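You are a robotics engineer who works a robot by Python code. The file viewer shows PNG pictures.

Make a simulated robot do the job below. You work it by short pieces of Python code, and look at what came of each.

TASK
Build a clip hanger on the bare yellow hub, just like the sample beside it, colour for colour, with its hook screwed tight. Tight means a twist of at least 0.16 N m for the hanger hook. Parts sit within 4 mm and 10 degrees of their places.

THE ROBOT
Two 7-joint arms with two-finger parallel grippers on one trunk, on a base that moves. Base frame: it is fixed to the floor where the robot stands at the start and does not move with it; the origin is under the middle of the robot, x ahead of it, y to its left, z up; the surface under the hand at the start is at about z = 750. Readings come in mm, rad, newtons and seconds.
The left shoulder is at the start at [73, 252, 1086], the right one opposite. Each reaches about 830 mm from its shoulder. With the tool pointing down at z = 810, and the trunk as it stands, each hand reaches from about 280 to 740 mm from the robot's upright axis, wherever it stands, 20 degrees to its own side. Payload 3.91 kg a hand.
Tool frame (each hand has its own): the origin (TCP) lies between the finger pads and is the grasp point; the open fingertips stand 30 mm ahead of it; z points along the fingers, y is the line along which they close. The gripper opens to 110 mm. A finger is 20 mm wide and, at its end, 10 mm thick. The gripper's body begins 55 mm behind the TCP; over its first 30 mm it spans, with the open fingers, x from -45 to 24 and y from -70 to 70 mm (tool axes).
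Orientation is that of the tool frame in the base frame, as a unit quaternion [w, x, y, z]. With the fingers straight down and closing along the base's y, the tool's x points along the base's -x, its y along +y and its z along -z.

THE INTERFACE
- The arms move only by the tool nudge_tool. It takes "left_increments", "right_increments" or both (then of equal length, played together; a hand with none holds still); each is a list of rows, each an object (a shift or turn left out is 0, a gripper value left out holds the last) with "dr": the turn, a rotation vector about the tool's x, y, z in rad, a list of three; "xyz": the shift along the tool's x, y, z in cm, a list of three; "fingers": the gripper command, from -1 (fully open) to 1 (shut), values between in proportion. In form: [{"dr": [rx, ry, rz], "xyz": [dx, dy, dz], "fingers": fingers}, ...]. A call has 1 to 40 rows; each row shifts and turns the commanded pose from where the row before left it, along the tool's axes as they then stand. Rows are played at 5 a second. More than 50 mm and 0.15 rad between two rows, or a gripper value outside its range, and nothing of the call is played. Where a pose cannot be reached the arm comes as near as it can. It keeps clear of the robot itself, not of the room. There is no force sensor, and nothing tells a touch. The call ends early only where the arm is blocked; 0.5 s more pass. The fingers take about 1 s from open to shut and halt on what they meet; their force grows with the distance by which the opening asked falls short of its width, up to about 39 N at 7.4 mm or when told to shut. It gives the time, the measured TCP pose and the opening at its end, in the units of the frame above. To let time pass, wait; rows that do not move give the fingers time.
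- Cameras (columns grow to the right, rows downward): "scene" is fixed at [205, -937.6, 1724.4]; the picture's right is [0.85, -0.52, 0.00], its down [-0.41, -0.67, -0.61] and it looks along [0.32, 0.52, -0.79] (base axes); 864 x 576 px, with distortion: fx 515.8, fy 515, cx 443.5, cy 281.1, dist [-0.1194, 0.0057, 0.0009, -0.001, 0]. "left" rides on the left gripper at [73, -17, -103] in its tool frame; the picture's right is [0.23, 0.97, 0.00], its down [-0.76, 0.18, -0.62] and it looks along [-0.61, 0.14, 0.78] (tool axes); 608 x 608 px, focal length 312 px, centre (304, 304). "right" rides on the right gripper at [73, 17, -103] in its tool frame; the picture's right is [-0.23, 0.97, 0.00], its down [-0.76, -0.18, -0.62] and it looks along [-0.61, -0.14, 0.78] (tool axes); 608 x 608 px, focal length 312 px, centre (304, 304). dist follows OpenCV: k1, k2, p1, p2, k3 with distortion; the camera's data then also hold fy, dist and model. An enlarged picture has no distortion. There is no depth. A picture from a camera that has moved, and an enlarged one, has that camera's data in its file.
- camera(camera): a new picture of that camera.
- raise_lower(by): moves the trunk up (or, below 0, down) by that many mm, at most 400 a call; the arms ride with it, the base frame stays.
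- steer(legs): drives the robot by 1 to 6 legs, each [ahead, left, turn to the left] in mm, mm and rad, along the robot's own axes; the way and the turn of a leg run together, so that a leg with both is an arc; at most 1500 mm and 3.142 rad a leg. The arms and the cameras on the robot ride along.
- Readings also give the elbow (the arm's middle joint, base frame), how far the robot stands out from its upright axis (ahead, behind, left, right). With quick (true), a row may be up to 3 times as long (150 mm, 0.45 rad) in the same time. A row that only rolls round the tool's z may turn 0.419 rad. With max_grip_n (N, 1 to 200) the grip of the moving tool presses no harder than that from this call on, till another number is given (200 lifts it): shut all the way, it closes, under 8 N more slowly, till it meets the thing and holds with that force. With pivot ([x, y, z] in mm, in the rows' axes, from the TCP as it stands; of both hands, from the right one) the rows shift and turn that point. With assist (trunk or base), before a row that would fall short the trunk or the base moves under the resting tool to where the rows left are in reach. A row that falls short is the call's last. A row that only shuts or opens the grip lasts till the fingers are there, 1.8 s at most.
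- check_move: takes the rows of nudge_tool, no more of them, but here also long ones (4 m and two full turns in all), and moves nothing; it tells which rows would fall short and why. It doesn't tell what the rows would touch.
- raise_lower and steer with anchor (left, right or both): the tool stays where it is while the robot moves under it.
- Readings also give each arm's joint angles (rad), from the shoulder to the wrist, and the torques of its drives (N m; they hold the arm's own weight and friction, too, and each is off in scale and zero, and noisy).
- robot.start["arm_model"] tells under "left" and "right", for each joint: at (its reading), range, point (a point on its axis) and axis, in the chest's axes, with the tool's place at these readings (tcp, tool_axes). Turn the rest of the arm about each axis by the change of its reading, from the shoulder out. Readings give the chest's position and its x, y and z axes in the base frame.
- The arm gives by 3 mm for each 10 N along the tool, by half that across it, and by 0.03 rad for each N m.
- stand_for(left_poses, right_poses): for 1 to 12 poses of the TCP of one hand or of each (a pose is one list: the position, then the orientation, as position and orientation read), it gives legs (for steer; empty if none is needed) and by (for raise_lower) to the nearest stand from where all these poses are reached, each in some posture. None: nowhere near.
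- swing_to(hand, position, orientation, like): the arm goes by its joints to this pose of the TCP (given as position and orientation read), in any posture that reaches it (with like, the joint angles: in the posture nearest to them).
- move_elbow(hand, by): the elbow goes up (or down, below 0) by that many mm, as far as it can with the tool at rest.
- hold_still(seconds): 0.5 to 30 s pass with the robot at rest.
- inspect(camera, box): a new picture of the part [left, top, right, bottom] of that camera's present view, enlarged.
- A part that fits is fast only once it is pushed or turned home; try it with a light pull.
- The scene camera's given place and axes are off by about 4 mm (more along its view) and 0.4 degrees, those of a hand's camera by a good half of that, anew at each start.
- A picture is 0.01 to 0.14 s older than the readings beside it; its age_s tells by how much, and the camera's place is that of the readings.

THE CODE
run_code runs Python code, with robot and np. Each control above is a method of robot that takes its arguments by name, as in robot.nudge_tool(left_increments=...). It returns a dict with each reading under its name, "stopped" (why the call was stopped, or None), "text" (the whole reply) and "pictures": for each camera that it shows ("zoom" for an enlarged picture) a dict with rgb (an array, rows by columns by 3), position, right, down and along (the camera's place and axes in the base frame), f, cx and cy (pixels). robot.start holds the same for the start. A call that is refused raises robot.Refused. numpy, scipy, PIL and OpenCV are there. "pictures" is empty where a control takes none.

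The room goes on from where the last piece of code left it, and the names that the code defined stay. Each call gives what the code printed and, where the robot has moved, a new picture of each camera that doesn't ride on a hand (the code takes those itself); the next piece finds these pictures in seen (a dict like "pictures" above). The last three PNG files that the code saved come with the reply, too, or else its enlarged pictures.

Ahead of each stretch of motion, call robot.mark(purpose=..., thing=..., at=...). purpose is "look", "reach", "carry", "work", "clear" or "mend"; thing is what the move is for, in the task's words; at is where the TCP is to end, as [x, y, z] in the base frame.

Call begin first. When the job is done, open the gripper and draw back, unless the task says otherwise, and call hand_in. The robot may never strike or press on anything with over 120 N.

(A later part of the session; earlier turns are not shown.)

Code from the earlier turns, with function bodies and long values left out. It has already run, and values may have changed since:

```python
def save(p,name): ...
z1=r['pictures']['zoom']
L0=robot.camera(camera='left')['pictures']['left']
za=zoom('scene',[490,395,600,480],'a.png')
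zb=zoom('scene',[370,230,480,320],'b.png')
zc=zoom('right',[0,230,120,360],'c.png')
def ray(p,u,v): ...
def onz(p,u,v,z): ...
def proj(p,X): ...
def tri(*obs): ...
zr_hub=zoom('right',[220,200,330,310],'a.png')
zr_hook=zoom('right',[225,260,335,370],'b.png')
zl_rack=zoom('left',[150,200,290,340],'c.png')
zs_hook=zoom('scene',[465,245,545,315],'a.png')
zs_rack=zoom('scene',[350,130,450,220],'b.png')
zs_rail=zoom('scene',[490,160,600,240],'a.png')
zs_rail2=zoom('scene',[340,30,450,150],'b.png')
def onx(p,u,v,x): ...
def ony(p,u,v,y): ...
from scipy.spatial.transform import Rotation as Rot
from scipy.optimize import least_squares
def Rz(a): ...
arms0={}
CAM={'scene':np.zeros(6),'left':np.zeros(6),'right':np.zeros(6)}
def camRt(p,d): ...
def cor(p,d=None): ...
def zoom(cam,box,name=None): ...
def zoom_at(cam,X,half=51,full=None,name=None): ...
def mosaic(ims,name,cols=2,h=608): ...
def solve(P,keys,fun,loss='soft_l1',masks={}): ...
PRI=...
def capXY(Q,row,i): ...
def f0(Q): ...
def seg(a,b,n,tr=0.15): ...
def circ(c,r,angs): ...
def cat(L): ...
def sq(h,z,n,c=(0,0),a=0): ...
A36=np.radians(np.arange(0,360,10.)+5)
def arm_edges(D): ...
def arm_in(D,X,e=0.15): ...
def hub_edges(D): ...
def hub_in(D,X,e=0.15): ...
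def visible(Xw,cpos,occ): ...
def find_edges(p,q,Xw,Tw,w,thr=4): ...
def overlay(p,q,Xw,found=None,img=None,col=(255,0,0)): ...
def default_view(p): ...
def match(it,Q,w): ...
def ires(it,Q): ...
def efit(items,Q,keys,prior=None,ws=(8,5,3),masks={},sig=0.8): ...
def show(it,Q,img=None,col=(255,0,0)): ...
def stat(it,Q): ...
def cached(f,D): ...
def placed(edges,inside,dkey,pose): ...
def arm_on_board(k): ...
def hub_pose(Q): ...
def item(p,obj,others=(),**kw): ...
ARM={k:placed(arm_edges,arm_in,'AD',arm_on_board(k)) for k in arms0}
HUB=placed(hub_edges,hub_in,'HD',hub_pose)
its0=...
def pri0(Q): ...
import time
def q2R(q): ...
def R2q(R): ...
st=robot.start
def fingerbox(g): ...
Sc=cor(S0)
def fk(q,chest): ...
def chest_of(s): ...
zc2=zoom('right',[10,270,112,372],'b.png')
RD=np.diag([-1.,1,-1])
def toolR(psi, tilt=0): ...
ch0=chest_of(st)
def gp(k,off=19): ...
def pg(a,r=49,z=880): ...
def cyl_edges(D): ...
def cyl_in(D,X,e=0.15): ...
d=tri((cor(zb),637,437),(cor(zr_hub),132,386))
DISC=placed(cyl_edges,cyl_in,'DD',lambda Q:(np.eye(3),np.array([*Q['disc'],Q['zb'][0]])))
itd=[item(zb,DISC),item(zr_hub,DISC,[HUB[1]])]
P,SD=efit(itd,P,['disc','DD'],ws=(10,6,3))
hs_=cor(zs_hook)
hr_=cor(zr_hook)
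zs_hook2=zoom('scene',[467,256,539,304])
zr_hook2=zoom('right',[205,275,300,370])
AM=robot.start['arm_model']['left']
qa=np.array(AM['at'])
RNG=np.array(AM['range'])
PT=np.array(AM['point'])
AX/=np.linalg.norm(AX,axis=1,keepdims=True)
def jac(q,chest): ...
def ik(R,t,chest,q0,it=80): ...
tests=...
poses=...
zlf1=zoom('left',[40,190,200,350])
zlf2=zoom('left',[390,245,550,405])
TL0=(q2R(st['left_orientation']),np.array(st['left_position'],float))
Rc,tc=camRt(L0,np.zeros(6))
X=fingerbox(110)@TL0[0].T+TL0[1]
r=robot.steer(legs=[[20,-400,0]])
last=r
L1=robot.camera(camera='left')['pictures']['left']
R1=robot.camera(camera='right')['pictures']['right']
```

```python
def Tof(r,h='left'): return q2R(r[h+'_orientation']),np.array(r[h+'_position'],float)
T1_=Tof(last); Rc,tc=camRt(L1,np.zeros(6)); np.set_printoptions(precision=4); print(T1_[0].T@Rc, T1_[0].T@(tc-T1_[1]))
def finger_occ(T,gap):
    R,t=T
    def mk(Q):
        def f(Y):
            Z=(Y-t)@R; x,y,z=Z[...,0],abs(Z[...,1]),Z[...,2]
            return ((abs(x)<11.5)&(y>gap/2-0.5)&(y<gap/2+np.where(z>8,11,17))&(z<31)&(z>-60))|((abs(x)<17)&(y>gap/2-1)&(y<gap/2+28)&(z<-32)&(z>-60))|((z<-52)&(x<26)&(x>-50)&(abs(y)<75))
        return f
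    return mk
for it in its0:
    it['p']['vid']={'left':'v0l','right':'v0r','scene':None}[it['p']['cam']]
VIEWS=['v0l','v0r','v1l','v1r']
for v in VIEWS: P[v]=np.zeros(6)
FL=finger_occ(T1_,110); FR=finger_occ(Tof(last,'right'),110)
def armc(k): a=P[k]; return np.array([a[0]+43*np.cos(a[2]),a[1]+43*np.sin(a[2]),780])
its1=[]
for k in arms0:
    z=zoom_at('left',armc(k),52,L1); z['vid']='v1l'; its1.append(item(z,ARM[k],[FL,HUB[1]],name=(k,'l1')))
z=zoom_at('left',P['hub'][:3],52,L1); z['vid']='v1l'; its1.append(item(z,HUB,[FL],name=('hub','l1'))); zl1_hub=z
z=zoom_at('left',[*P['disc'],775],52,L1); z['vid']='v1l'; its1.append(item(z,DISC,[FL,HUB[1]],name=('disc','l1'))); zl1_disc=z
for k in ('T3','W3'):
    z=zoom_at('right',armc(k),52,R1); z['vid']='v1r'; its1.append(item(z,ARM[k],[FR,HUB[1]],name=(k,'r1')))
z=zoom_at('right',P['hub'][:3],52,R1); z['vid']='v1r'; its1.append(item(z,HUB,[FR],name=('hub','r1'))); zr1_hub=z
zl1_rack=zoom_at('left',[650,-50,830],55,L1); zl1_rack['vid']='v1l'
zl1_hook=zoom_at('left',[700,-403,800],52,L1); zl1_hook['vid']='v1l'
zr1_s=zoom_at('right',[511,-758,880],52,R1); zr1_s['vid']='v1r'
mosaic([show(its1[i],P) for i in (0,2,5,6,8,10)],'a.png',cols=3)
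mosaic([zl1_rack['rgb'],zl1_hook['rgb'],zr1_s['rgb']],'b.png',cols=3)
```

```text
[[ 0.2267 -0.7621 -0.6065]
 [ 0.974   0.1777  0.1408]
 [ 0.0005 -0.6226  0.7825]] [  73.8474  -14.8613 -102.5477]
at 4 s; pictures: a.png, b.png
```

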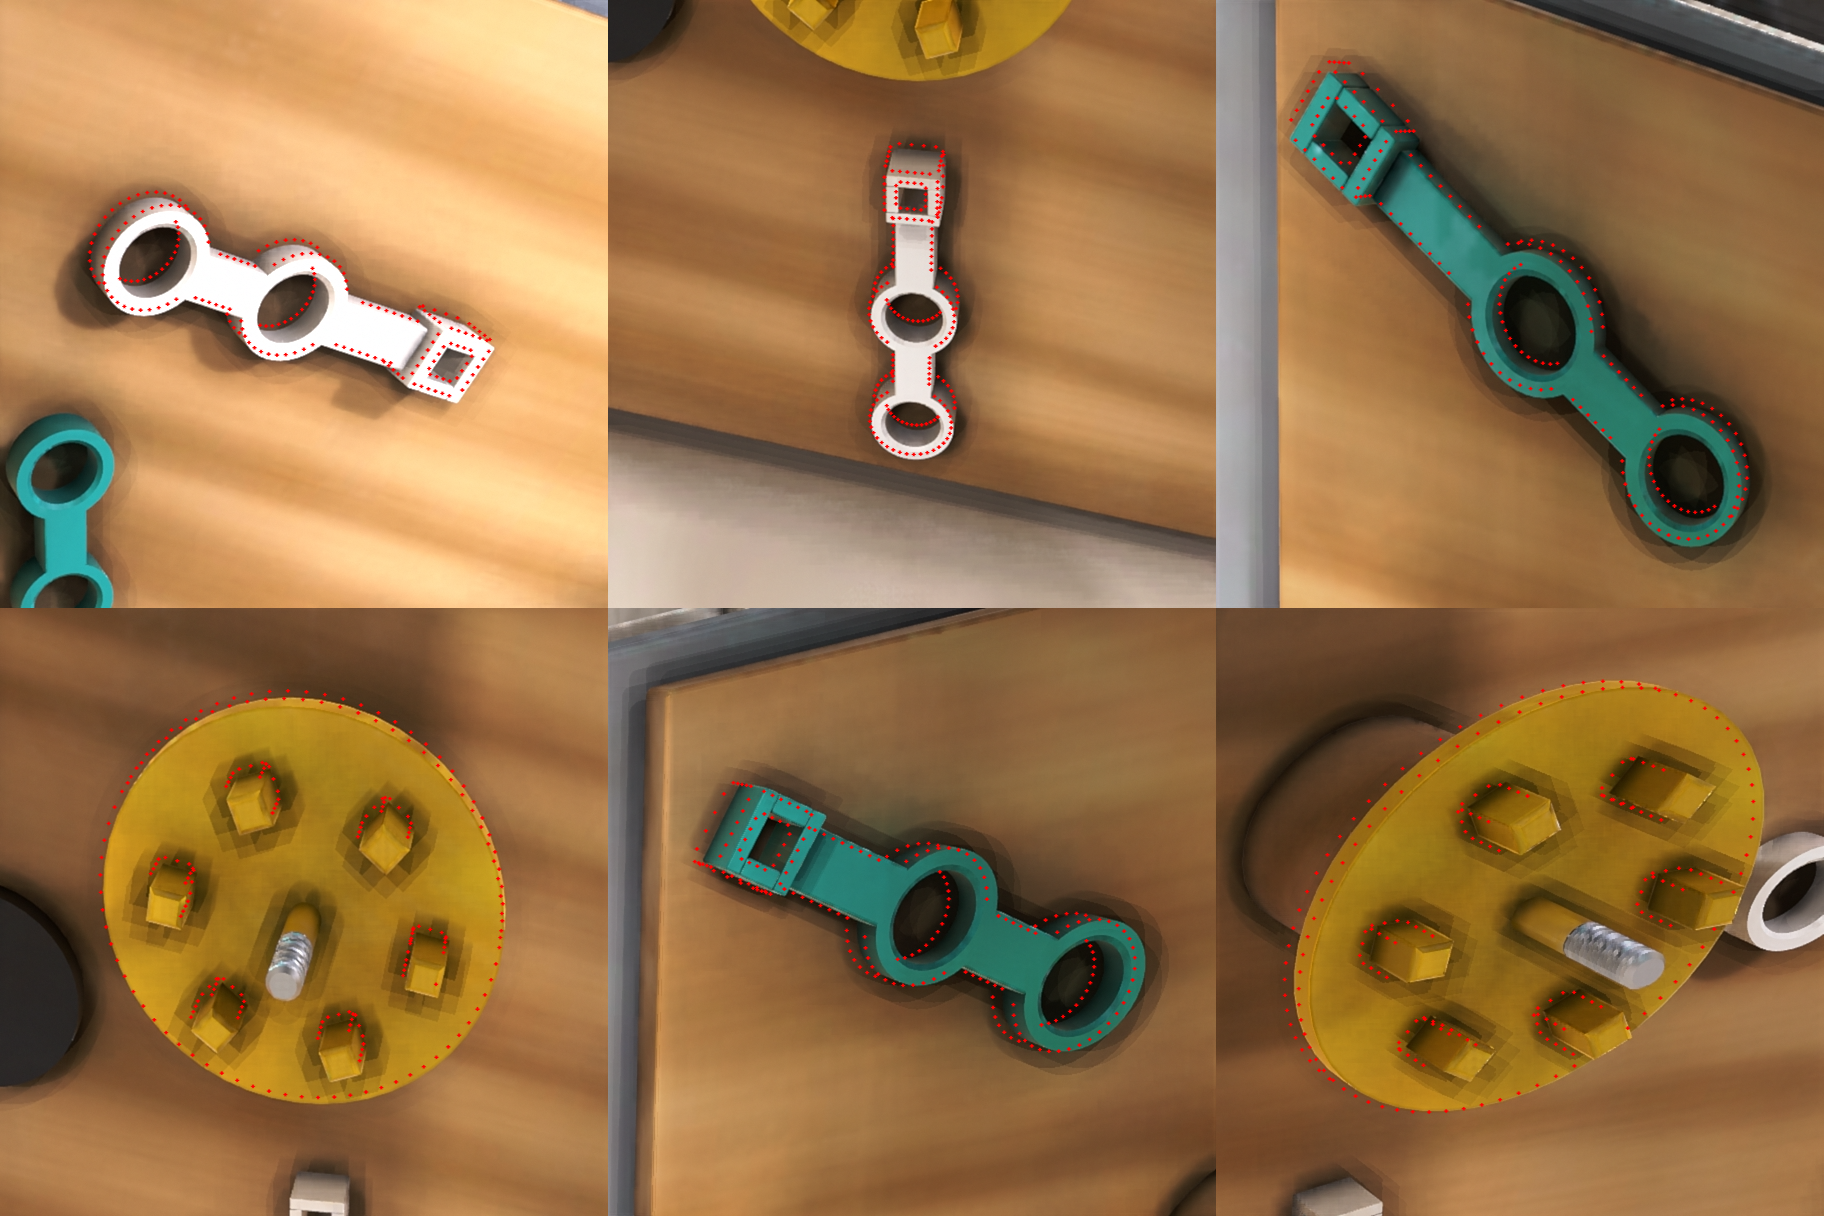

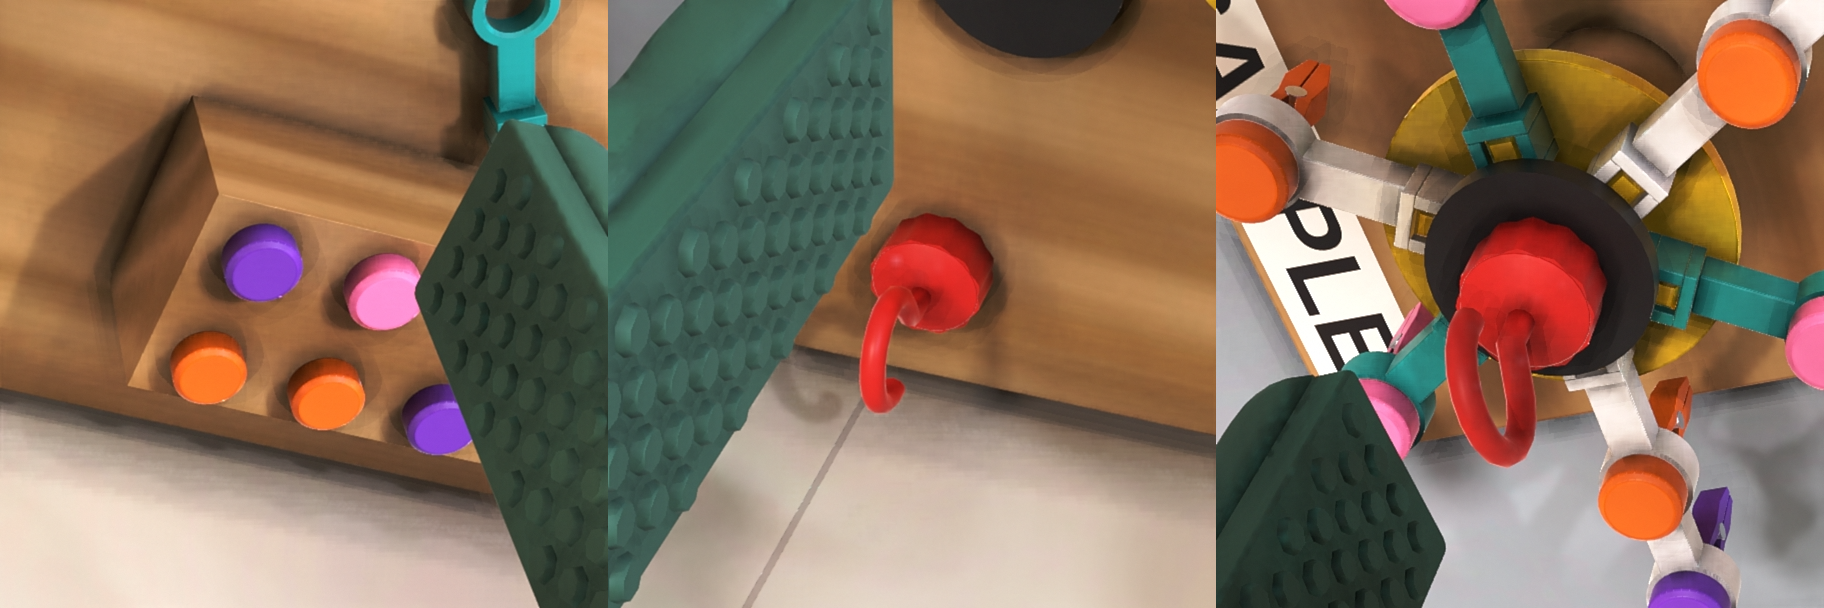

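```python
r=robot.camera(camera='left'); print(r.keys(), r['text']); print({k:v for k,v in r['pictures']['left'].items() if k!='rgb'}); print({k:v for k,v in L1.items() if k not in('rgb','sm')})
print([ (it['name'],it['p']['position']) for it in its1])
PV=np.array([.0015]*3+[.5]*3)
def pri(Q): return np.concatenate([Q['cam_'+c]/PRI[c] for c in CAM]+[Q[v]/PV for v in VIEWS])
for it in its1: it['ws']=2
keys=['cam_scene','cam_left','cam_right','zb','AD','HD','hub','disc']+list(arms0)+VIEWS
zb['vid']=None
allits=its0+its1+itd
P2,SD=efit(allits,P,keys,pri,ws=(5,),masks={'HD':[1,1,1,0,1,0,0]})
for it in its1: it['ws']=1
P2,SD=efit(allits,P2,keys,pri,ws=(5,3),masks={'HD':[1,1,1,0,1,0,0]})
for k in keys: print(k,P2[k],SD[k])
print([(it['name'],stat(it,P2)) for it in its1])
```

```text
dict_keys(['stopped', 'text', 'taken', 'pictures']) taken
{'position': array([ 354.2, -261.8, 1277.3]), 'right': array([-0.2364,  0.9717, -0.001 ]), 'down': array([0.759 , 0.1853, 0.6242]), 'along': array([ 0.6066,  0.1469, -0.7813]), 'f': 312.4, 'cx': 304.0, 'cy': 304.0, 'age_s': 0.034}
{'position': array([ 354.2, -261.8, 1277.3]), 'right': array([-0.2364,  0.9717, -0.001 ]), 'down': array([0.759 , 0.1853, 0.6242]), 'along': array([ 0.6066,  0.1469, -0.7813]), 'f': 312.4, 'cx': 304.0, 'cy': 304.0, 'age_s': 0.034, 'cam': 'left'}
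[(('W1', 'l1'), array([ 354.2, -261.8, 1277.3])), (('W2', 'l1'), array([ 354.2, -261.8, 1277.3])), (('W3', 'l1'), array([ 354.2, -261.8, 1277.3])), (('T1', 'l1'), array([ 354.2, -261.8, 1277.3])), (('T2', 'l1'), array([ 354.2, -261.8, 1277.3])), (('T3', 'l1'), array([ 354.2, -261.8, 1277.3])), (('hub', 'l1'), array([ 354.2, -261.8, 1277.3])), (('disc', 'l1'), array([ 354.2, -261.8, 1277.3])), (('T3', 'r1'), array([ 325.2, -586. , 1281.3])), (('W3', 'r1'), array([ 325.2, -586. , 1281.3])), (('hub', 'r1'), array([ 325.2, -586. , 1281.3]))]
cam_scene [-0.0007  0.0048  0.0016 -0.3565  2.3165  1.9918] [0.0003 0.0007 0.0009 1.322  1.0916 1.5854]
cam_left [ 0.0008  0.0008 -0.0048 -0.8234 -0.1035  2.1855] [0.001  0.0011 0.0013 1.0294 0.9911 1.6626]
cam_right [-0.0022  0.0014 -0.0009  0.8906  0.3701 -4.3239] [0.001  0.0012 0.0012 1.0389 0.9756 1.6485]
zb [770.428] [1.5005]
AD [46.0063 88.0031 17.367  11.4778  7.934   4.4231 13.5485  9.6166  5.9426] [0.0379 0.065  0.0401 0.0347 0.0106 0.0147 0.012  0.0209 0.0141]
HD [46.9554  6.8957 29.9974 16.      4.0047 40.      4.    ] [0.0365 0.084  0.0278 0.     0.0128 0.     0.    ]
hub [ 520.5605 -288.0953  847.9582    0.4977] [1.2611 1.0314 1.4856 0.0012]
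disc [ 590.5295 -379.4352] [1.267  1.0541]
W1 [462.8816  57.313   -1.6206] [1.3359 1.0557 0.0011]
W2 [528.7235 -91.5505  -1.182 ] [1.2953 1.0456 0.0011]
W3 [ 634.7994 -274.1757    0.1471] [1.2791 1.0654 0.0012]
T1 [524.6305 170.977   -0.9086] [1.3875 1.0938 0.0012]
T2 [596.2242  13.8596  -2.663 ] [1.3335 1.0781 0.0012]
T3 [ 398.3586 -420.0345    1.018 ] [1.2531 1.0178 0.0011]
v0l [-0.0003 -0.0003 -0.0013  0.3138  0.2591  0.0951] [0.001  0.001  0.0011 0.4069 0.4171 0.3835]
v0r [-0.0005  0.0008  0.      0.887  -0.3831  0.2288] [0.001  0.001  0.001  0.4854 0.4147 0.4018]
v1l [ 0.0006  0.0006 -0.0002 -0.4277 -0.2731  0.0115] [0.001  0.001  0.0011 0.4026 0.4066 0.3796]
v1r [-0.0002 -0.0003 -0.0003 -0.7098  0.4364 -0.424 ] [0.001  0.001  0.001  0.474  0.4215 0.4089]
[(('W1', 'l1'), (182, 203, 0.31)), (('W2', 'l1'), (196, 199, 0.27)), (('W3', 'l1'), (200, 200, 0.17)), (('T1', 'l1'), (191, 193, 0.3)), (('T2', 'l1'), (170, 201, 0.24)), (('T3', 'l1'), (203, 205, 0.31)), (('hub', 'l1'), (199, 214, 0.27)), (('disc', 'l1'), (83, 87, 0.25)), (('T3', 'r1'), (201, 202, 0.32)), (('W3', 'r1'), (186, 188, 0.24)), (('hub', 'r1'), (201, 213, 0.33))]
at 4 s; pictures: none, as the robot has not moved
```

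```python
P=P2
for c in CAM: CAM[c]=P['cam_'+c].copy()
def V(p): return default_view(p)(P)
def vline(obs):
    A=[];b=[]
    for p,u,v in obs:
        o,d=ray(V(p),u,v); n=np.array([-d[1],d[0]]); n/=np.linalg.norm(n); A.append(n); b.append(n@o[:2])
    return np.linalg.lstsq(np.array(A),np.array(b),rcond=None)[0]
np.set_printoptions(precision=1)
g=vline([(zs_hook2,760,350),(zs_hook2,803,0),(zl1_hook,142,600),(zl1_hook,245,420),(zr_hook,119,530),(zr_hook,135,450)]); print('grout',g)
m=onx(V(zs_rail),540,266,g[0]); print('mount',m)
print('bar', onz(V(zs_rail),352,378,m[2]), onz(V(zs_rail2),408,178,m[2]))
print('rack corners',onz(V(zl1_rack),193,97,P['zb'][0]),tri((V(zl1_rack),218,192),(V(zs_rack),457,462)),tri((V(zl_rack),581,313),(V(zs_rack),190,116)))
def path(wps,vmax=42,wmax=0.135,acc=14,v0=0.):
    # wps: [(x,y,z,psi,tilt,gap), corner radius, speed limit (mm a row) of the leg that ends here]; the first is the start
    W=[np.array(w[0],float) for w in wps]; pts=[W[0]]; lim=[wps[1][2]]
    def ln(a,b): return max(np.linalg.norm((b-a)[:3]),np.radians(np.hypot(*(b-a)[3:5]))*vmax/wmax,1e-6)
    cur=W[0]
    for i in range(1,len(W)):
        v=wps[i][2]; r=wps[i][1] if i<len(W)-1 else 0
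        a=W[i]+(W[i-1]-W[i])*min(r/ln(W[i-1],W[i]),0.5)
        for s in np.linspace(0,1,41)[1:]: pts.append(cur+(a-cur)*s); lim.append(v)
        cur=a
        if r>0:
            b=W[i]+(W[i+1]-W[i])*min(r/ln(W[i],W[i+1]),0.5)
            for s in np.linspace(0,1,31)[1:]: pts.append((1-s)**2*a+2*s*(1-s)*W[i]+s*s*b); lim.append(v+(wps[i+1][2]-v)*s)
            cur=b
    pts=np.array(pts); v=np.minimum(np.array(lim,float),vmax); ds=np.array([ln(pts[i],pts[i+1]) for i in range(len(pts)-1)])
    v[0]=min(v[0],5); v[-1]=min(v[-1],3)
    for i in range(len(ds)): v[i+1]=min(v[i+1],np.sqrt(v[i]**2+2*acc*ds[i]))
    for i in range(len(ds)-1,-1,-1): v[i]=min(v[i],np.sqrt(v[i+1]**2+2*acc*ds[i]))
    t=np.concatenate([[0],np.cumsum(ds/(0.5*(v[1:]+v[:-1])))]); N=max(1,int(np.ceil(t[-1])))
    tt=np.linspace(0,t[-1],N+1)[1:]
    return np.stack([np.interp(tt,t,pts[:,k]) for k in range(6)],1)
def g2f(g): return float(np.clip(1-g/55.,-1,1))
def rows_of(poses,R,t):
    rows=[]
    for s in poses:
        R2=toolR(s[3],s[4])@RB; t2=np.array(s[:3])
        rows.append({'xyz':[float(x) for x in R.T@(t2-t)/10],'dr':[float(x) for x in Rot.from_matrix(R.T@R2).as_rotvec()],'fingers':g2f(s[5])})
        R,t=R2,t2
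    return rows,R,t
RB=np.eye(3)
CMD={'R':Tof(last)[0],'t':Tof(last)[1],'s':np.array([*Tof(last)[1],0.5,0,110.])}
LOG=[]
def play(poses,quiet=False,**kw):
    global last
    rows,R,t=rows_of(poses,CMD['R'],CMD['t'])
    r=robot.nudge_tool(left_increments=rows,**kw); last=r
    CMD.update(R=R,t=t,s=np.array(poses[-1],float)); Rm,tm=Tof(r)
    LOG.append((CMD['s'].copy(),tm,Rm,r['left_finger_gap'],r['left_joint angles'],r['left_joint torques']))
    np.set_printoptions(precision=2)
    if not quiet or r['stopped']: print(len(rows),'rows; at',tm,'err',tm-t,'rot err deg',np.degrees(Rot.from_matrix(Rm@R.T).as_rotvec()),'gap',r['left_finger_gap'],'q',np.array(r['left_joint angles']),'stopped',r['stopped'])
    return r
def plan(*wps,**kw): return path([(CMD['s'],0,0)]+list(wps),**kw)
def chk(poses):
    r=robot.check_move(left_increments=rows_of(poses,CMD['R'],CMD['t'])[0]); print(r['text']); return r
ps=plan(((600,-279,980,8.4,0,40),70,42),((608,-278,862,8.4,0,30),0,30))
print(ps); chk(ps)
```

```text
grout [ 761.2 -426.6]
mount [ 761.2 -457.4 1069. ]
bar [ 693.5 -464.3 1069. ] [ 710.8  124.4 1069. ]
rack corners [616.2 -91.  770.4] (array([615.9, -91.8, 829.8]), [0.55, 0.55]) (array([622.5, 159.9, 829.6]), [0.47, 0.47])
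[[ 435.1 -247.5 1166.9    0.8    0.   107.1]
 [ 450.  -250.4 1150.1    1.5    0.   101.1]
 [ 472.6 -254.7 1124.4    2.5    0.    91.9]
 [ 498.2 -259.6 1095.5    3.7    0.    81.5]
 [ 523.7 -264.4 1066.5    4.9    0.    71.1]
 [ 549.3 -269.3 1037.5    6.1    0.    60.7]
 [ 572.7 -273.7 1008.1    7.1    0.    50.9]
 [ 589.7 -276.7  977.9    7.9    0.    43.3]
 [ 599.9 -278.2  947.9    8.3    0.    38. ]
 [ 604.1 -278.5  919.2    8.4    0.    34.8]
 [ 606.  -278.3  891.5    8.4    0.    32.5]
 [ 607.4 -278.1  870.8    8.4    0.    30.7]
 [ 608.  -278.   862.     8.4    0.    30. ]]
every row is in reach
at 4 s; pictures: scene
```

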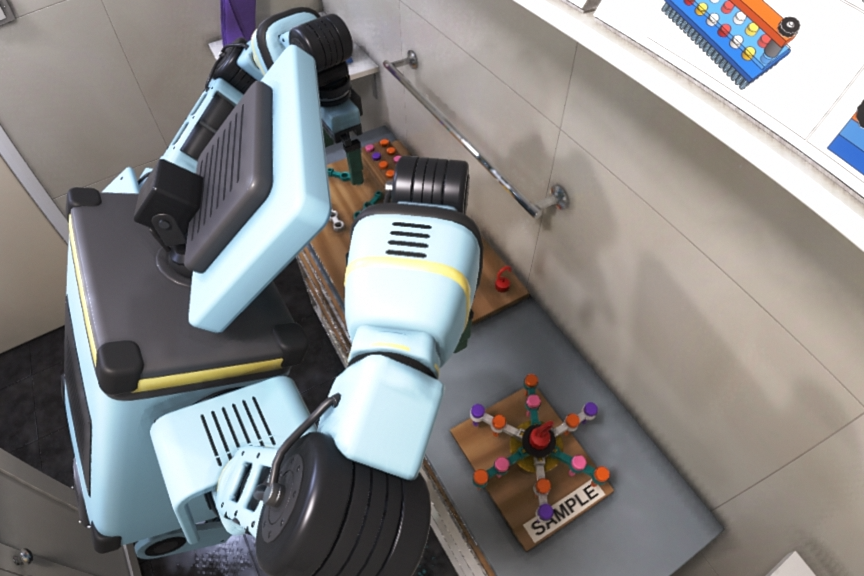

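```python
robot.mark(purpose='reach',thing='white arm',at=[640,-273.5,804])
r=play(plan(((603,-279,980,8.4,0,40),70,42),((613,-277.5,860,8.4,0,30),0,30)))
NV=[2]
def snap(cam='left'):
    p=robot.camera(camera=cam)['pictures'][cam]; p['cam']=cam
    if cam=='left':
        v='v%dl'%NV[0]; NV[0]+=1; p['vid']=v; P[v]=np.zeros(6); p['T']=Tof(last); p['gap']=last['left_finger_gap']
        Rc,tc=camRt(p,np.zeros(6)); print(v,'cam in tool',p['T'][0].T@(tc-p['T'][1]))
    return p
def zat(F,X,half=52,name=None):
    z=zoom_at(F['cam'],X,half,F,name)
    for k in ('vid','T','gap'):
        if k in F: z[k]=F[k]
    return z
F=snap(); S=robot.camera(camera='scene')['pictures']['scene']
FO=finger_occ(F['T'],F['gap'])
a=P['W3']
za1=zat(F,[a[0]+10,a[1],780],70); za2=zat(F,P['hub'][:3]+[25,0,0],150)
i1=item(za1,ARM['W3'],[FO],name=('W3',F['vid'])); i2=item(za2,HUB,[FO],name=('hub',F['vid']))
mosaic([F['rgb'],show(i1,P),show(i2,P)],'a.png',cols=3)
```

```text
13 rows; at [ 614.1 -276.1  859.9] err [ 1.1  1.4 -0.1] rot err deg [ 0.11  0.01 -0.25] gap 30.7 q [ 2.11  0.37 -1.7   1.33  1.61 -1.45  1.09] stopped None
v2l cam in tool [  73.59  -15.73 -100.84]
at 7 s; pictures: scene, a.png
```

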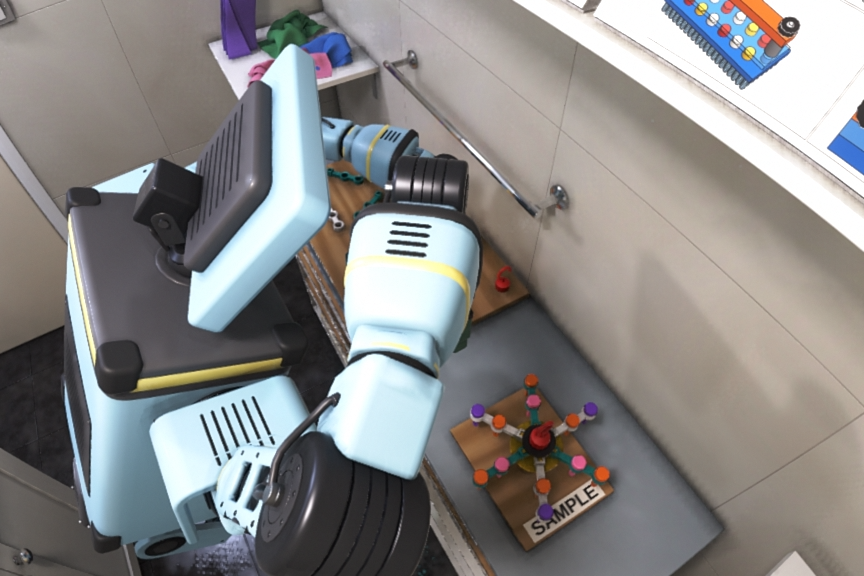

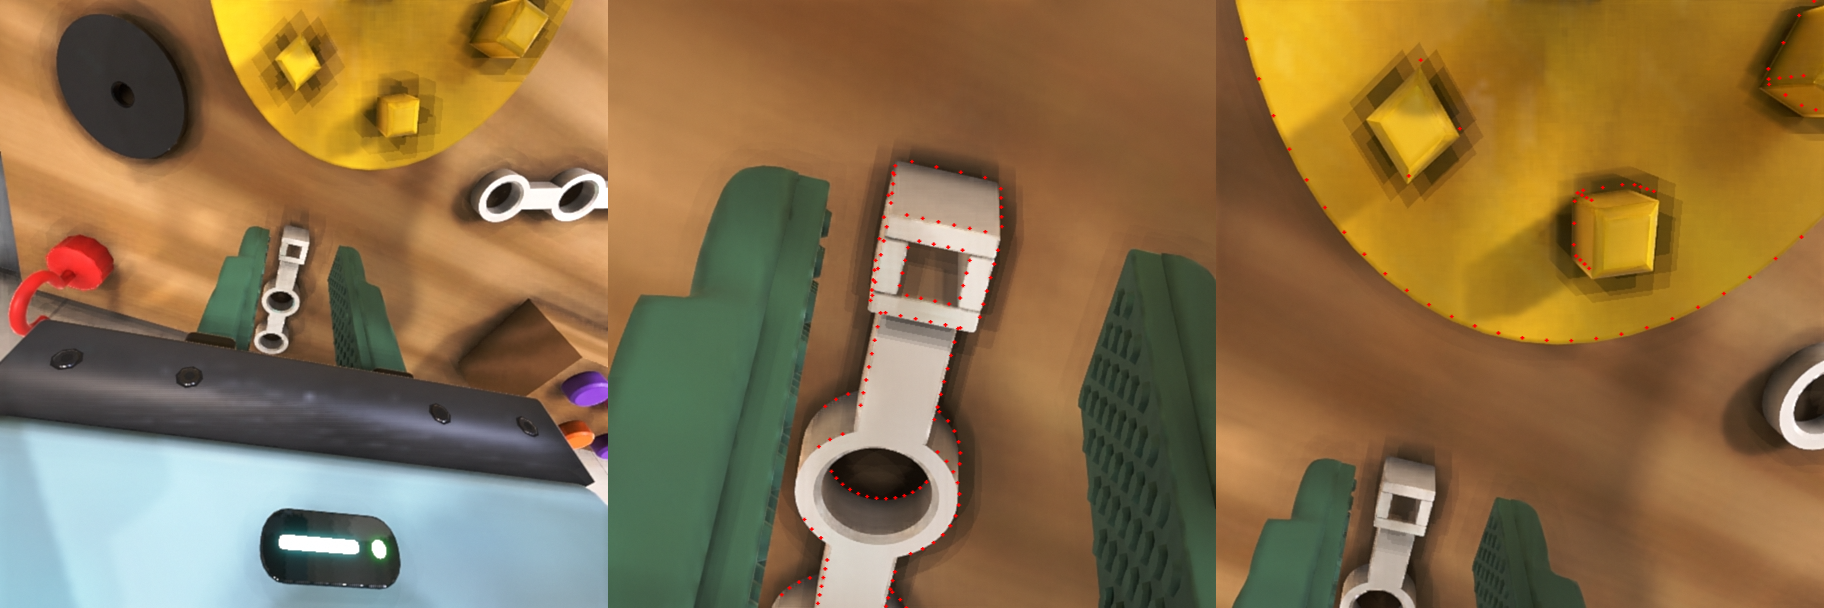

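```python
za3=zat(F,[*P['disc'],775],90); za4=zat(F,armc('W2')+[15,-35,0],80)
its2=[i1,i2,item(za3,DISC,[FO],name='disc2'),item(za4,ARM['W2'],[FO],name='W2 2')]
zhook_l2=zat(F,[700,-403,800],70); zhook_l2['vid']=F['vid']
VIEWS.append(F['vid'])
for it in its2: it['ws']=2; it['sg']=1.5
allits+=its2
def refit(free=None,ws=(4,3),items=None):
    global P,SD
    ks=free or (['cam_scene','cam_left','cam_right','zb','hub','disc']+list(arms0)+VIEWS)
    P,SD=efit(items or allits,P,ks,pri,ws=ws)
    for c in CAM: CAM[c]=P['cam_'+c].copy()
t0=time.time(); refit(); print(time.time()-t0)
np.set_printoptions(precision=4)
for k in ['cam_left','zb','hub','W3']+VIEWS: print(k,P[k],SD[k])
print([(it['name'],stat(it,P)) for it in its2])
zfa=zat(F,F['T'][0]@np.array([0,-15,20])+F['T'][1],52); zfb=zat(F,F['T'][0]@np.array([0,15,20])+F['T'][1],52)
mosaic([show(i,P) for i in its2]+[zfa['rgb'],zfb['rgb']],'a.png',cols=3)
```

```text
8.393097400665283
cam_left [ 0.0009  0.0011 -0.0054 -0.6171 -0.1516  2.055 ] [0.0009 0.001  0.0011 0.9875 0.9613 1.5925]
zb [770.2965] [1.4196]
hub [ 520.6812 -287.9141  847.812     0.4977] [1.1941 0.99   1.4183 0.0011]
W3 [ 634.9241 -273.9813    0.1472] [1.1987 1.0078 0.0011]
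v0l [-0.0005 -0.0004 -0.0009  0.2504  0.1454  0.3475] [0.0009 0.0009 0.0009 0.3205 0.3866 0.3584]
v0r [-0.0005  0.0008 -0.0001  0.9378 -0.4155  0.2012] [0.001  0.001  0.001  0.4718 0.4113 0.3938]
v1l [ 0.0006  0.0003  0.0001 -0.4451 -0.1839  0.2913] [0.0009 0.0008 0.0009 0.3265 0.3193 0.3178]
v1r [-0.0003 -0.0003 -0.0003 -0.7214  0.4658 -0.3903] [0.001  0.001  0.001  0.4615 0.4187 0.3999]
v2l [ 0.0003  0.0005 -0.0008  0.1001  0.0184 -0.5633] [0.0009 0.0009 0.0009 0.3309 0.3369 0.3372]
[(('W3', 'v2l'), (136, 184, 0.45)), (('hub', 'v2l'), (60, 161, 0.29)), ('disc2', (79, 84, 0.52)), ('W2 2', (116, 194, 0.41))]
at 7 s; pictures: a.png
```

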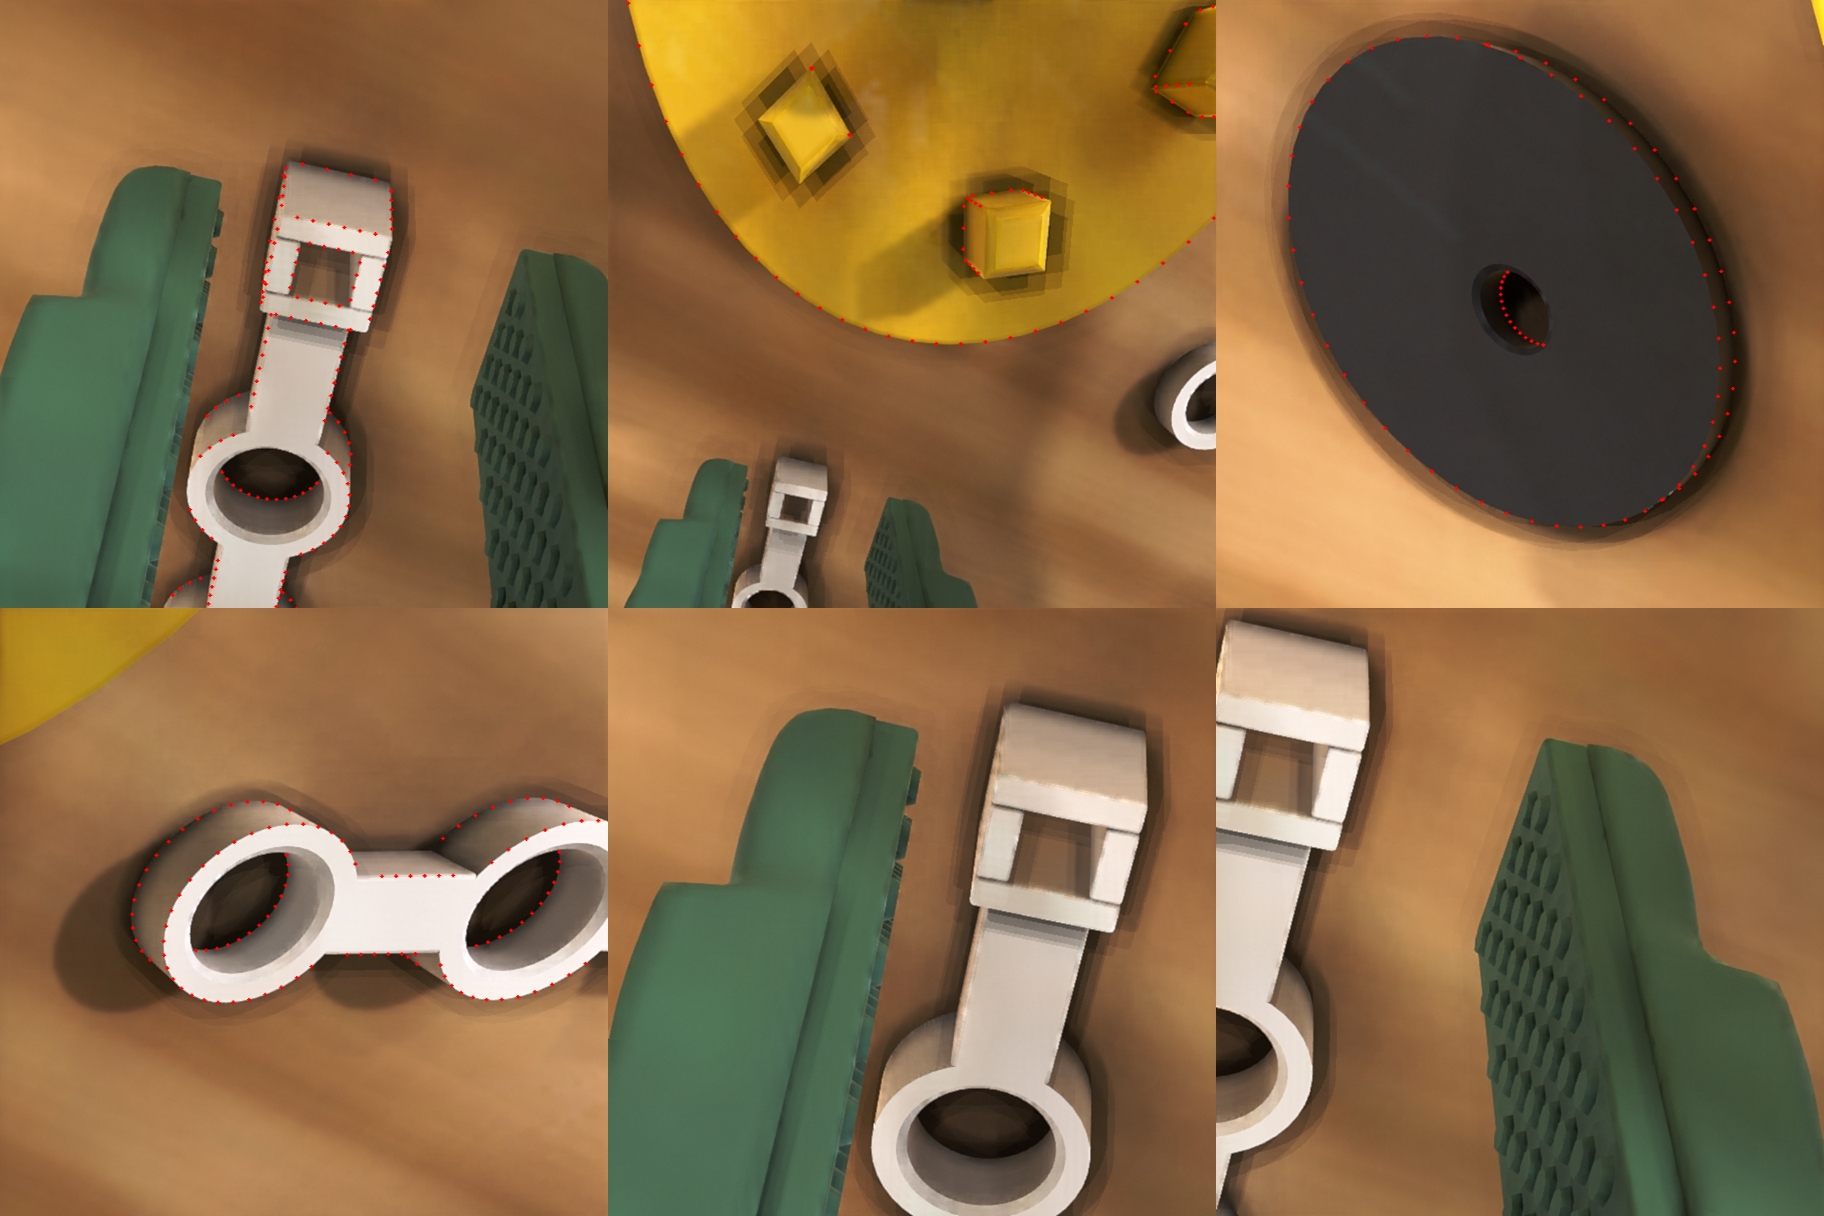

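```python
al=np.array([-0.6066,0.1425,0.7821]); al/=np.linalg.norm(al); rt=np.array([0.2287,0.9735,0]); rt-=al*(rt@al); rt/=np.linalg.norm(rt)
RCT=np.stack([rt,np.cross(al,rt),al],1); TCT=np.array([72.9,-17.1,-102.7])
def in_tool(p,d):
    q=dict(p); q['right'],q['down'],q['along']=RCT.T; q['position']=TCT; return cor(q,d)
fobs=[(zlf1,110,1,-1,(529,75)),(zlf1,110,-1,-1,(531,218)),(zlf2,110,1,1,(107,68)),(zlf2,110,-1,1,(43,184)),(zfa,30.5,1,-1,(309,121)),(zfb,30.5,1,1,(331,131)),(zfb,30.5,-1,1,(260,338))]
def ff(x):
    d=x[:6];a,b,c,g=x[6:]
    r=[(proj(in_tool(p,d),np.array([sx*a,sy*((gp_+(g if gp_<50 else 0))/2+b),c]))[0]-uv)/2. for p,gp_,sx,sy,uv in fobs]
    return np.concatenate(r+[(d[:3]-P['cam_left'][:3])/.001,d[3:]/2.5,[(a-9.6)/.4,(b-.8)/.5,(c-29.5)/.5,g/.4]])
rr=least_squares(ff,np.r_[P['cam_left'],9.6,.8,29.5,0]); print(rr.x,rr.fun[:14], np.sqrt(np.diag(np.linalg.inv(rr.jac.T@rr.jac))))
print(in_tool(zfa,rr.x[:6])['position'], in_tool(zfa,P['cam_left'])['position'])
```

```text
[ 0.001   0.0012 -0.0063  1.625  -0.8034  1.1891  9.8295  1.1034 29.4428  0.1035] [-0.2845 -0.04   -0.6508  3.4699 -0.0027 -0.2444 -0.6416  1.9798  0.1673  0.5261  0.036  -0.2119  0.8917 -3.8424] [0.001  0.001  0.0009 0.1737 0.3637 0.8495 0.0985 0.2554 0.491  0.3413]
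[  73.162   -15.4923 -101.2693] [  71.6277  -17.435  -100.9982]
at 7 s; pictures: none, as the robot has not moved
```

```python
CL0=np.array([0,0,0,1.6,-0.8,1.2]); PRL=np.array([.0025]*3+[.35,.5,.9])
def pri(Q): return np.concatenate([Q['cam_scene']/PRI['scene'],Q['cam_right']/PRI['right'],(Q['cam_left']-CL0)/PRL]+[Q[v]/PV for v in VIEWS])
refit(ws=(3,3))
for k in ['cam_left','zb','hub','W3']+VIEWS: print(k,P[k],SD[k])
def tool_of(p,Q=None):
    Q=Q or P
    R,t=camRt(p,Q['cam_left']+Q.get(p.get('vid'),np.zeros(6)))
    Rn=RCT@Rot.from_rotvec(Q['cam_left'][:3]).as_matrix(); tn=TCT+RCT@Q['cam_left'][3:]
    Rt=R@Rn.T; return Rt,t-Rt@tn
Rt,tt=tool_of(F); np.set_printoptions(precision=2); print(tt,tt-CMD['t'],np.degrees(Rot.from_matrix(Rt@CMD['R'].T).as_rotvec()))
print(fk(np.array(last['left_joint angles']),chest_of(last))[1], last['chest position'], last['robot x, y, heading'])
```

```text
cam_left [ 0.0009  0.0012 -0.0055  1.4348 -0.7141  1.5536] [0.0009 0.001  0.0011 0.3477 0.47   0.8509]
zb [770.3465] [0.7778]
hub [ 519.445  -286.2287  847.8594    0.4978] [0.6843 0.4821 0.7777 0.0011]
W3 [ 633.68   -272.282     0.1474] [0.6891 0.5154 0.0011]
v0l [-0.0005 -0.0004 -0.0009  0.1369  0.0948  0.2874] [0.0009 0.0009 0.0009 0.3174 0.3845 0.3522]
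v0r [-0.0005  0.0008 -0.0001  1.0366 -0.5161  0.1624] [0.001  0.001  0.001  0.4754 0.4124 0.3921]
v1l [ 0.0006  0.0004  0.0001 -0.5895 -0.2032  0.2474] [0.0009 0.0008 0.0009 0.3255 0.3161 0.3094]
v1r [-0.0002 -0.0002 -0.0003 -0.6213  0.4064 -0.3729] [0.001  0.001  0.001  0.4564 0.4157 0.3985]
v2l [ 0.0002  0.0005 -0.0008  0.0737  0.1939 -0.4371] [0.0009 0.0009 0.0009 0.3174 0.3294 0.3248]
[ 612.99 -275.16  858.35] [-0.01  2.34 -1.65] [-0.05  0.08 -0.3 ]
[ 613.15 -276.49  858.17] [76.4, -392.8, 1096.4] [18.4, -391.4, 0.004]
at 7 s; pictures: none, as the robot has not moved
```

```python
def fix(F):
    Rt,tt=tool_of(F); CMD['R']=Rt; CMD['t']=tt; CMD['s'][:3]=tt
def dirv(a): return np.array([np.cos(a),np.sin(a),0])
TIP=3.5
def grasp_pose(k,off=5.):
    a=P[k]; return np.array([a[0],a[1],P['zb'][0]+TIP+30])+off*dirv(a[2]),np.degrees(a[2])
def peg(n):
    an=P['hub'][3]+n*np.pi/3; return P['hub'][:3]+30*dirv(an),np.degrees(an)
def withgrip(ps,g):
    s=ps[-1].copy(); s[5]=g; return np.vstack([ps,s])
fix(F)
g,psi=grasp_pose('W3'); print(g,psi)
r=play(withgrip(plan(((g[0]-3,g[1]-.4,g[2]+18,psi,0,28),14,22),((*g,psi,0,27),0,10)),0))
assert 12<r['left_finger_gap']<18 and not r['stopped']
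pp,pa=peg(0); hov=pp+5*dirv(np.radians(pa))+[0,0,21+TIP+30]
robot.mark(purpose='carry',thing='white arm',at=[float(x) for x in hov-[0,0,21]])
r=play(plan(((g[0]-2,g[1],g[2]+18,psi,0,0),10,14),((598,-272,897,psi+6,0,0),30,32),((hov[0]+3,hov[1],hov[2]+14,pa,0,0),12,30),((*hov,pa,0,0),0,10)))
F=snap(); Rr=snap('right'); Rr['vid']='v1r'
zs=zat(F,pp+[0,0,28],55); zh=zat(F,P['hub'][:3],170); zr=zat(Rr,pp+[0,0,15],52)
mosaic([F['rgb'],zs['rgb'],zh['rgb'],zr['rgb']],'a.png')
```

```text
[ 638.63 -271.55  803.85] 8.442826019866667
6 rows; at [ 637.4 -272.9  805. ] err [-1.23 -1.35  1.15] rot err deg [-0.13  0.22  0.16] gap 15.2 q [ 2.03  0.3  -1.74  1.16  1.59 -1.37  1.  ] stopped None
8 rows; at [ 550.6 -272.   904.9] err [ 0.4  -2.48  2.54] rot err deg [ 0.14 -0.08  0.33] gap 15.1 q [ 2.23  0.5  -1.7   1.66  1.67 -1.49  1.65] stopped None
v3l cam in tool [  72.42  -14.05 -101.4 ]
at 11 s; pictures: scene, a.png
```

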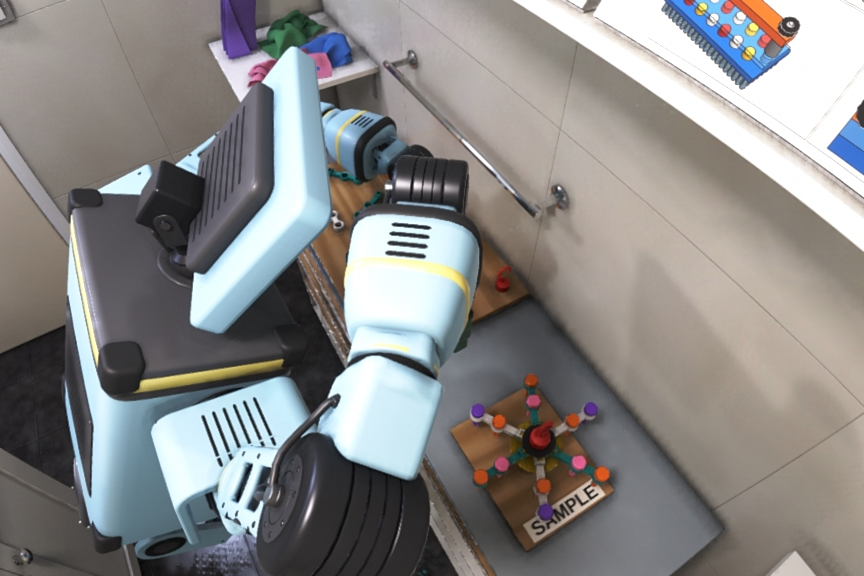

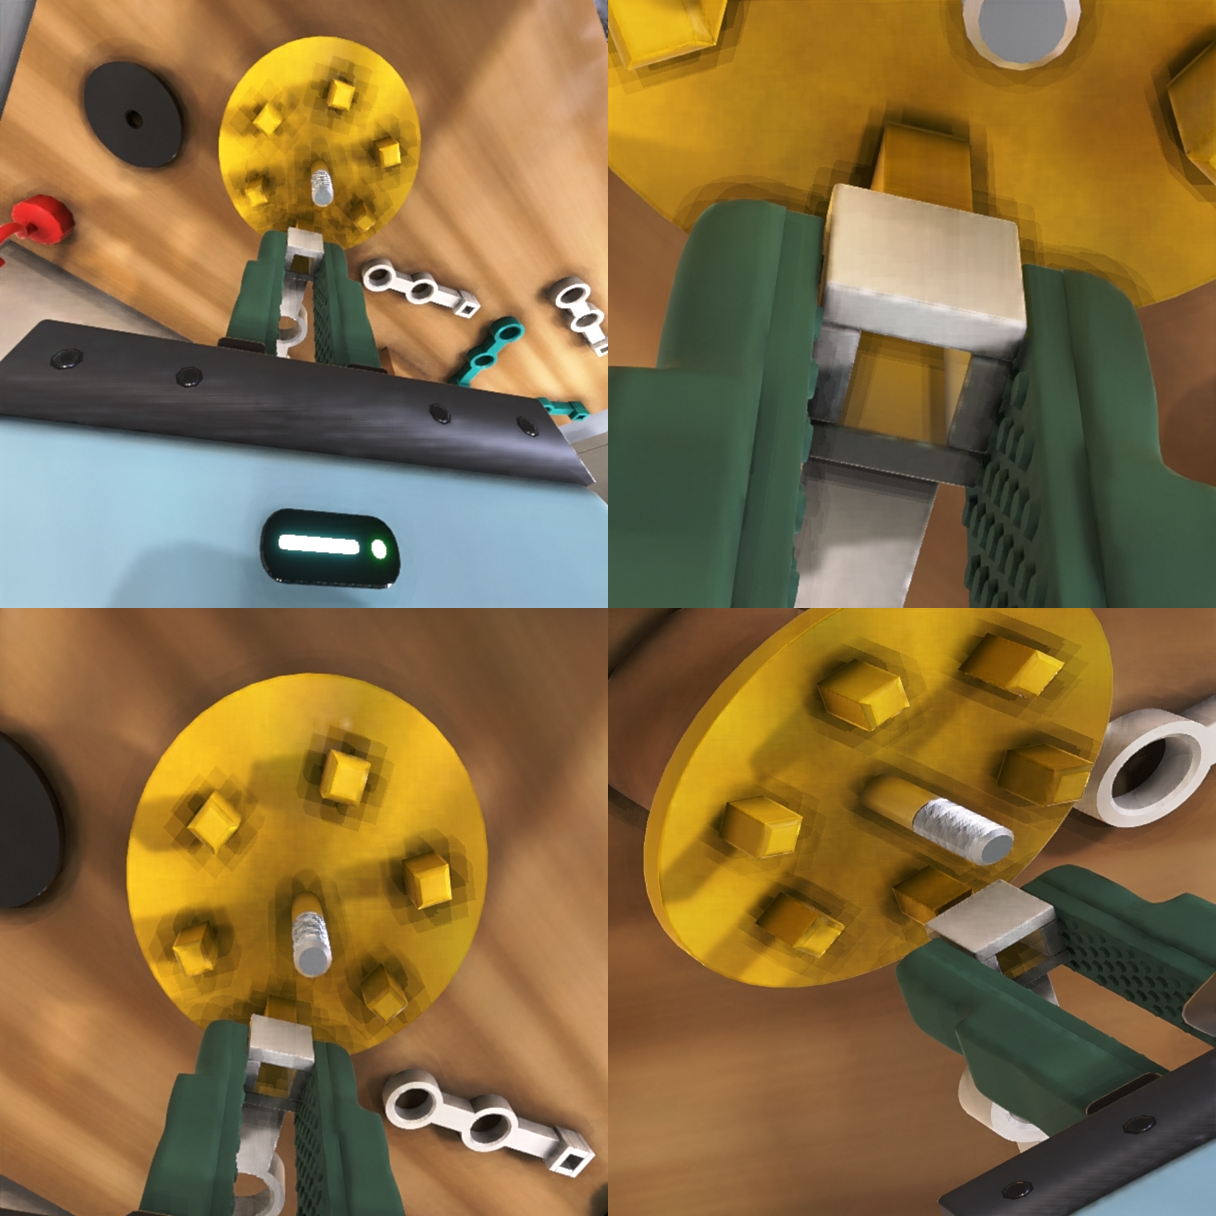

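```python
def held_pose(F,key):
    def f(Q):
        Rt,tt=tool_of(F,Q); h=Q[key]
        return Rt@Rot.from_rotvec(h[:3]).as_matrix()@RD, Rt@h[3:]+tt
    return f
def sock_edges(D):
    X,T=arm_edges(D); m=X[:,0]>9
    d1,d2,hs,hr,so,si,ro,ri,bw=D
    L=sq(so,hs,12)+sq(si,hs,9)+sq(so,0,12)
    for sx in(1,-1):
        for sy in (1,-1): L.append(seg((sx*so,sy*so,0),(sx*so,sy*so,hs),10))
    return cat(L+[(X[m],T[m])])
def focc(F,gap=None):
    def mk(Q): return finger_occ(tool_of(F,Q),(gap or F['gap']))(Q)
    return mk
def hub_edges2(D):
    R,th,pr,ph,pw,sh,sr=D; L=[hub_edges(D),circ((0,0,sh),sr-.75,A36)]
    return cat(L)
MOUNTED={}
def measure_hover(F,Rr,key,off=5.,others=()):
    P[key]=np.array([0,0,0,off,0,30+TIP]); h0=P[key].copy()
    Rt,tt=tool_of(F); sc=tt+Rt@np.array([off-6,0,18])
    HELD=placed(sock_edges,arm_in,'AD',held_pose(F,key)); FO=focc(F,17.2)
    mo=[m[1] for m in MOUNTED.values()]
    a=item(zat(F,sc,62),HELD,[FO],name='sock',ws=3,sg=2.); b=item(zat(F,P['hub'][:3],125),HUB,[FO,HELD[1]]+mo,name='hub',ws=1.6,sg=1.2)
    its=[a,b]
    for k in others:
        its.append(item(zat(F,armc(k),75),ARM[k],[FO,HELD[1],HUB[1]]+mo,name=k,ws=1.5,sg=1.5))
    its.append(item(zat(F,[*P['disc'],775],70),DISC,[FO,HELD[1],HUB[1]]+mo,name='disc',ws=1.5,sg=1.5))
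    zr=zat(Rr,sc-[0,0,12],52); its.append(item(zr,HELD,[FO,HUB[1]]+mo,name='sock r',ws=1.2,sg=1.5))
    its.append(item(zr,HUB,[FO,HELD[1]]+mo,name='hub r',sg=1.))
    return its,h0
def local_fit(its,views,extra={},ws=(8,5,3),masks={}):
    global P,SD
    def pr(Q): return np.concatenate([Q[v]/PV/2 for v in views]+[(Q[k]-m)/s for k,(m,s) in extra.items()])
    P,SD=efit(its,P,list(views)+list(extra),pr,ws=ws,masks=masks)
print(Rr['position'],R1['position'])
P['vr3']=np.zeros(6); Rr['vid']='vr3'
its3,h0=measure_hover(F,Rr,'h0',others=('W2',))
HS=np.array([.01,.03,.01,2,.7,1.5])
local_fit(its3,[F['vid'],'vr3'],{'h0':(h0,HS)})
np.set_printoptions(precision=3)
print(P[F['vid']],P['vr3'],P['h0'],SD['h0']); print([(it['name'],stat(it,P)) for it in its3])
Rw,tw=held_pose(F,'h0')(P); print('socket - peg',tw-pp,'rot',np.degrees(Rot.from_matrix(Rw@Rz(np.radians(pa)).T).as_rotvec()))
print('tool-cmd',tool_of(F)[1]-CMD['t'])
mosaic([show(its3[0],P),show(its3[1],P),show(its3[2],P),show(its3[-1],P,img=show(its3[-2],P),col=(0,0,255))],'a.png')
```

```text
[ 325.2 -585.7 1281.5] [ 325.2 -586.  1281.3]
[ 0.     0.001  0.001 -0.79  -0.574 -0.427] [-0.001 -0.001 -0.001 -0.248  0.246 -0.454] [ 0.005 -0.004 -0.003  2.879 -0.298 34.144] [0.004 0.002 0.002 0.131 0.081 0.215]
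[('sock', (118, 121, 0.66)), ('hub', (154, 163, 0.26)), ('W2', (193, 193, 0.35)), ('disc', (79, 84, 0.52)), ('sock r', (87, 89, 0.56)), ('hub r', (164, 207, 0.33))]
socket - peg [ 1.558 -0.093 21.527] rot [-0.041 -0.446  0.376]
tool-cmd [-0.509 -0.886  1.177]
at 11 s; pictures: a.png
```

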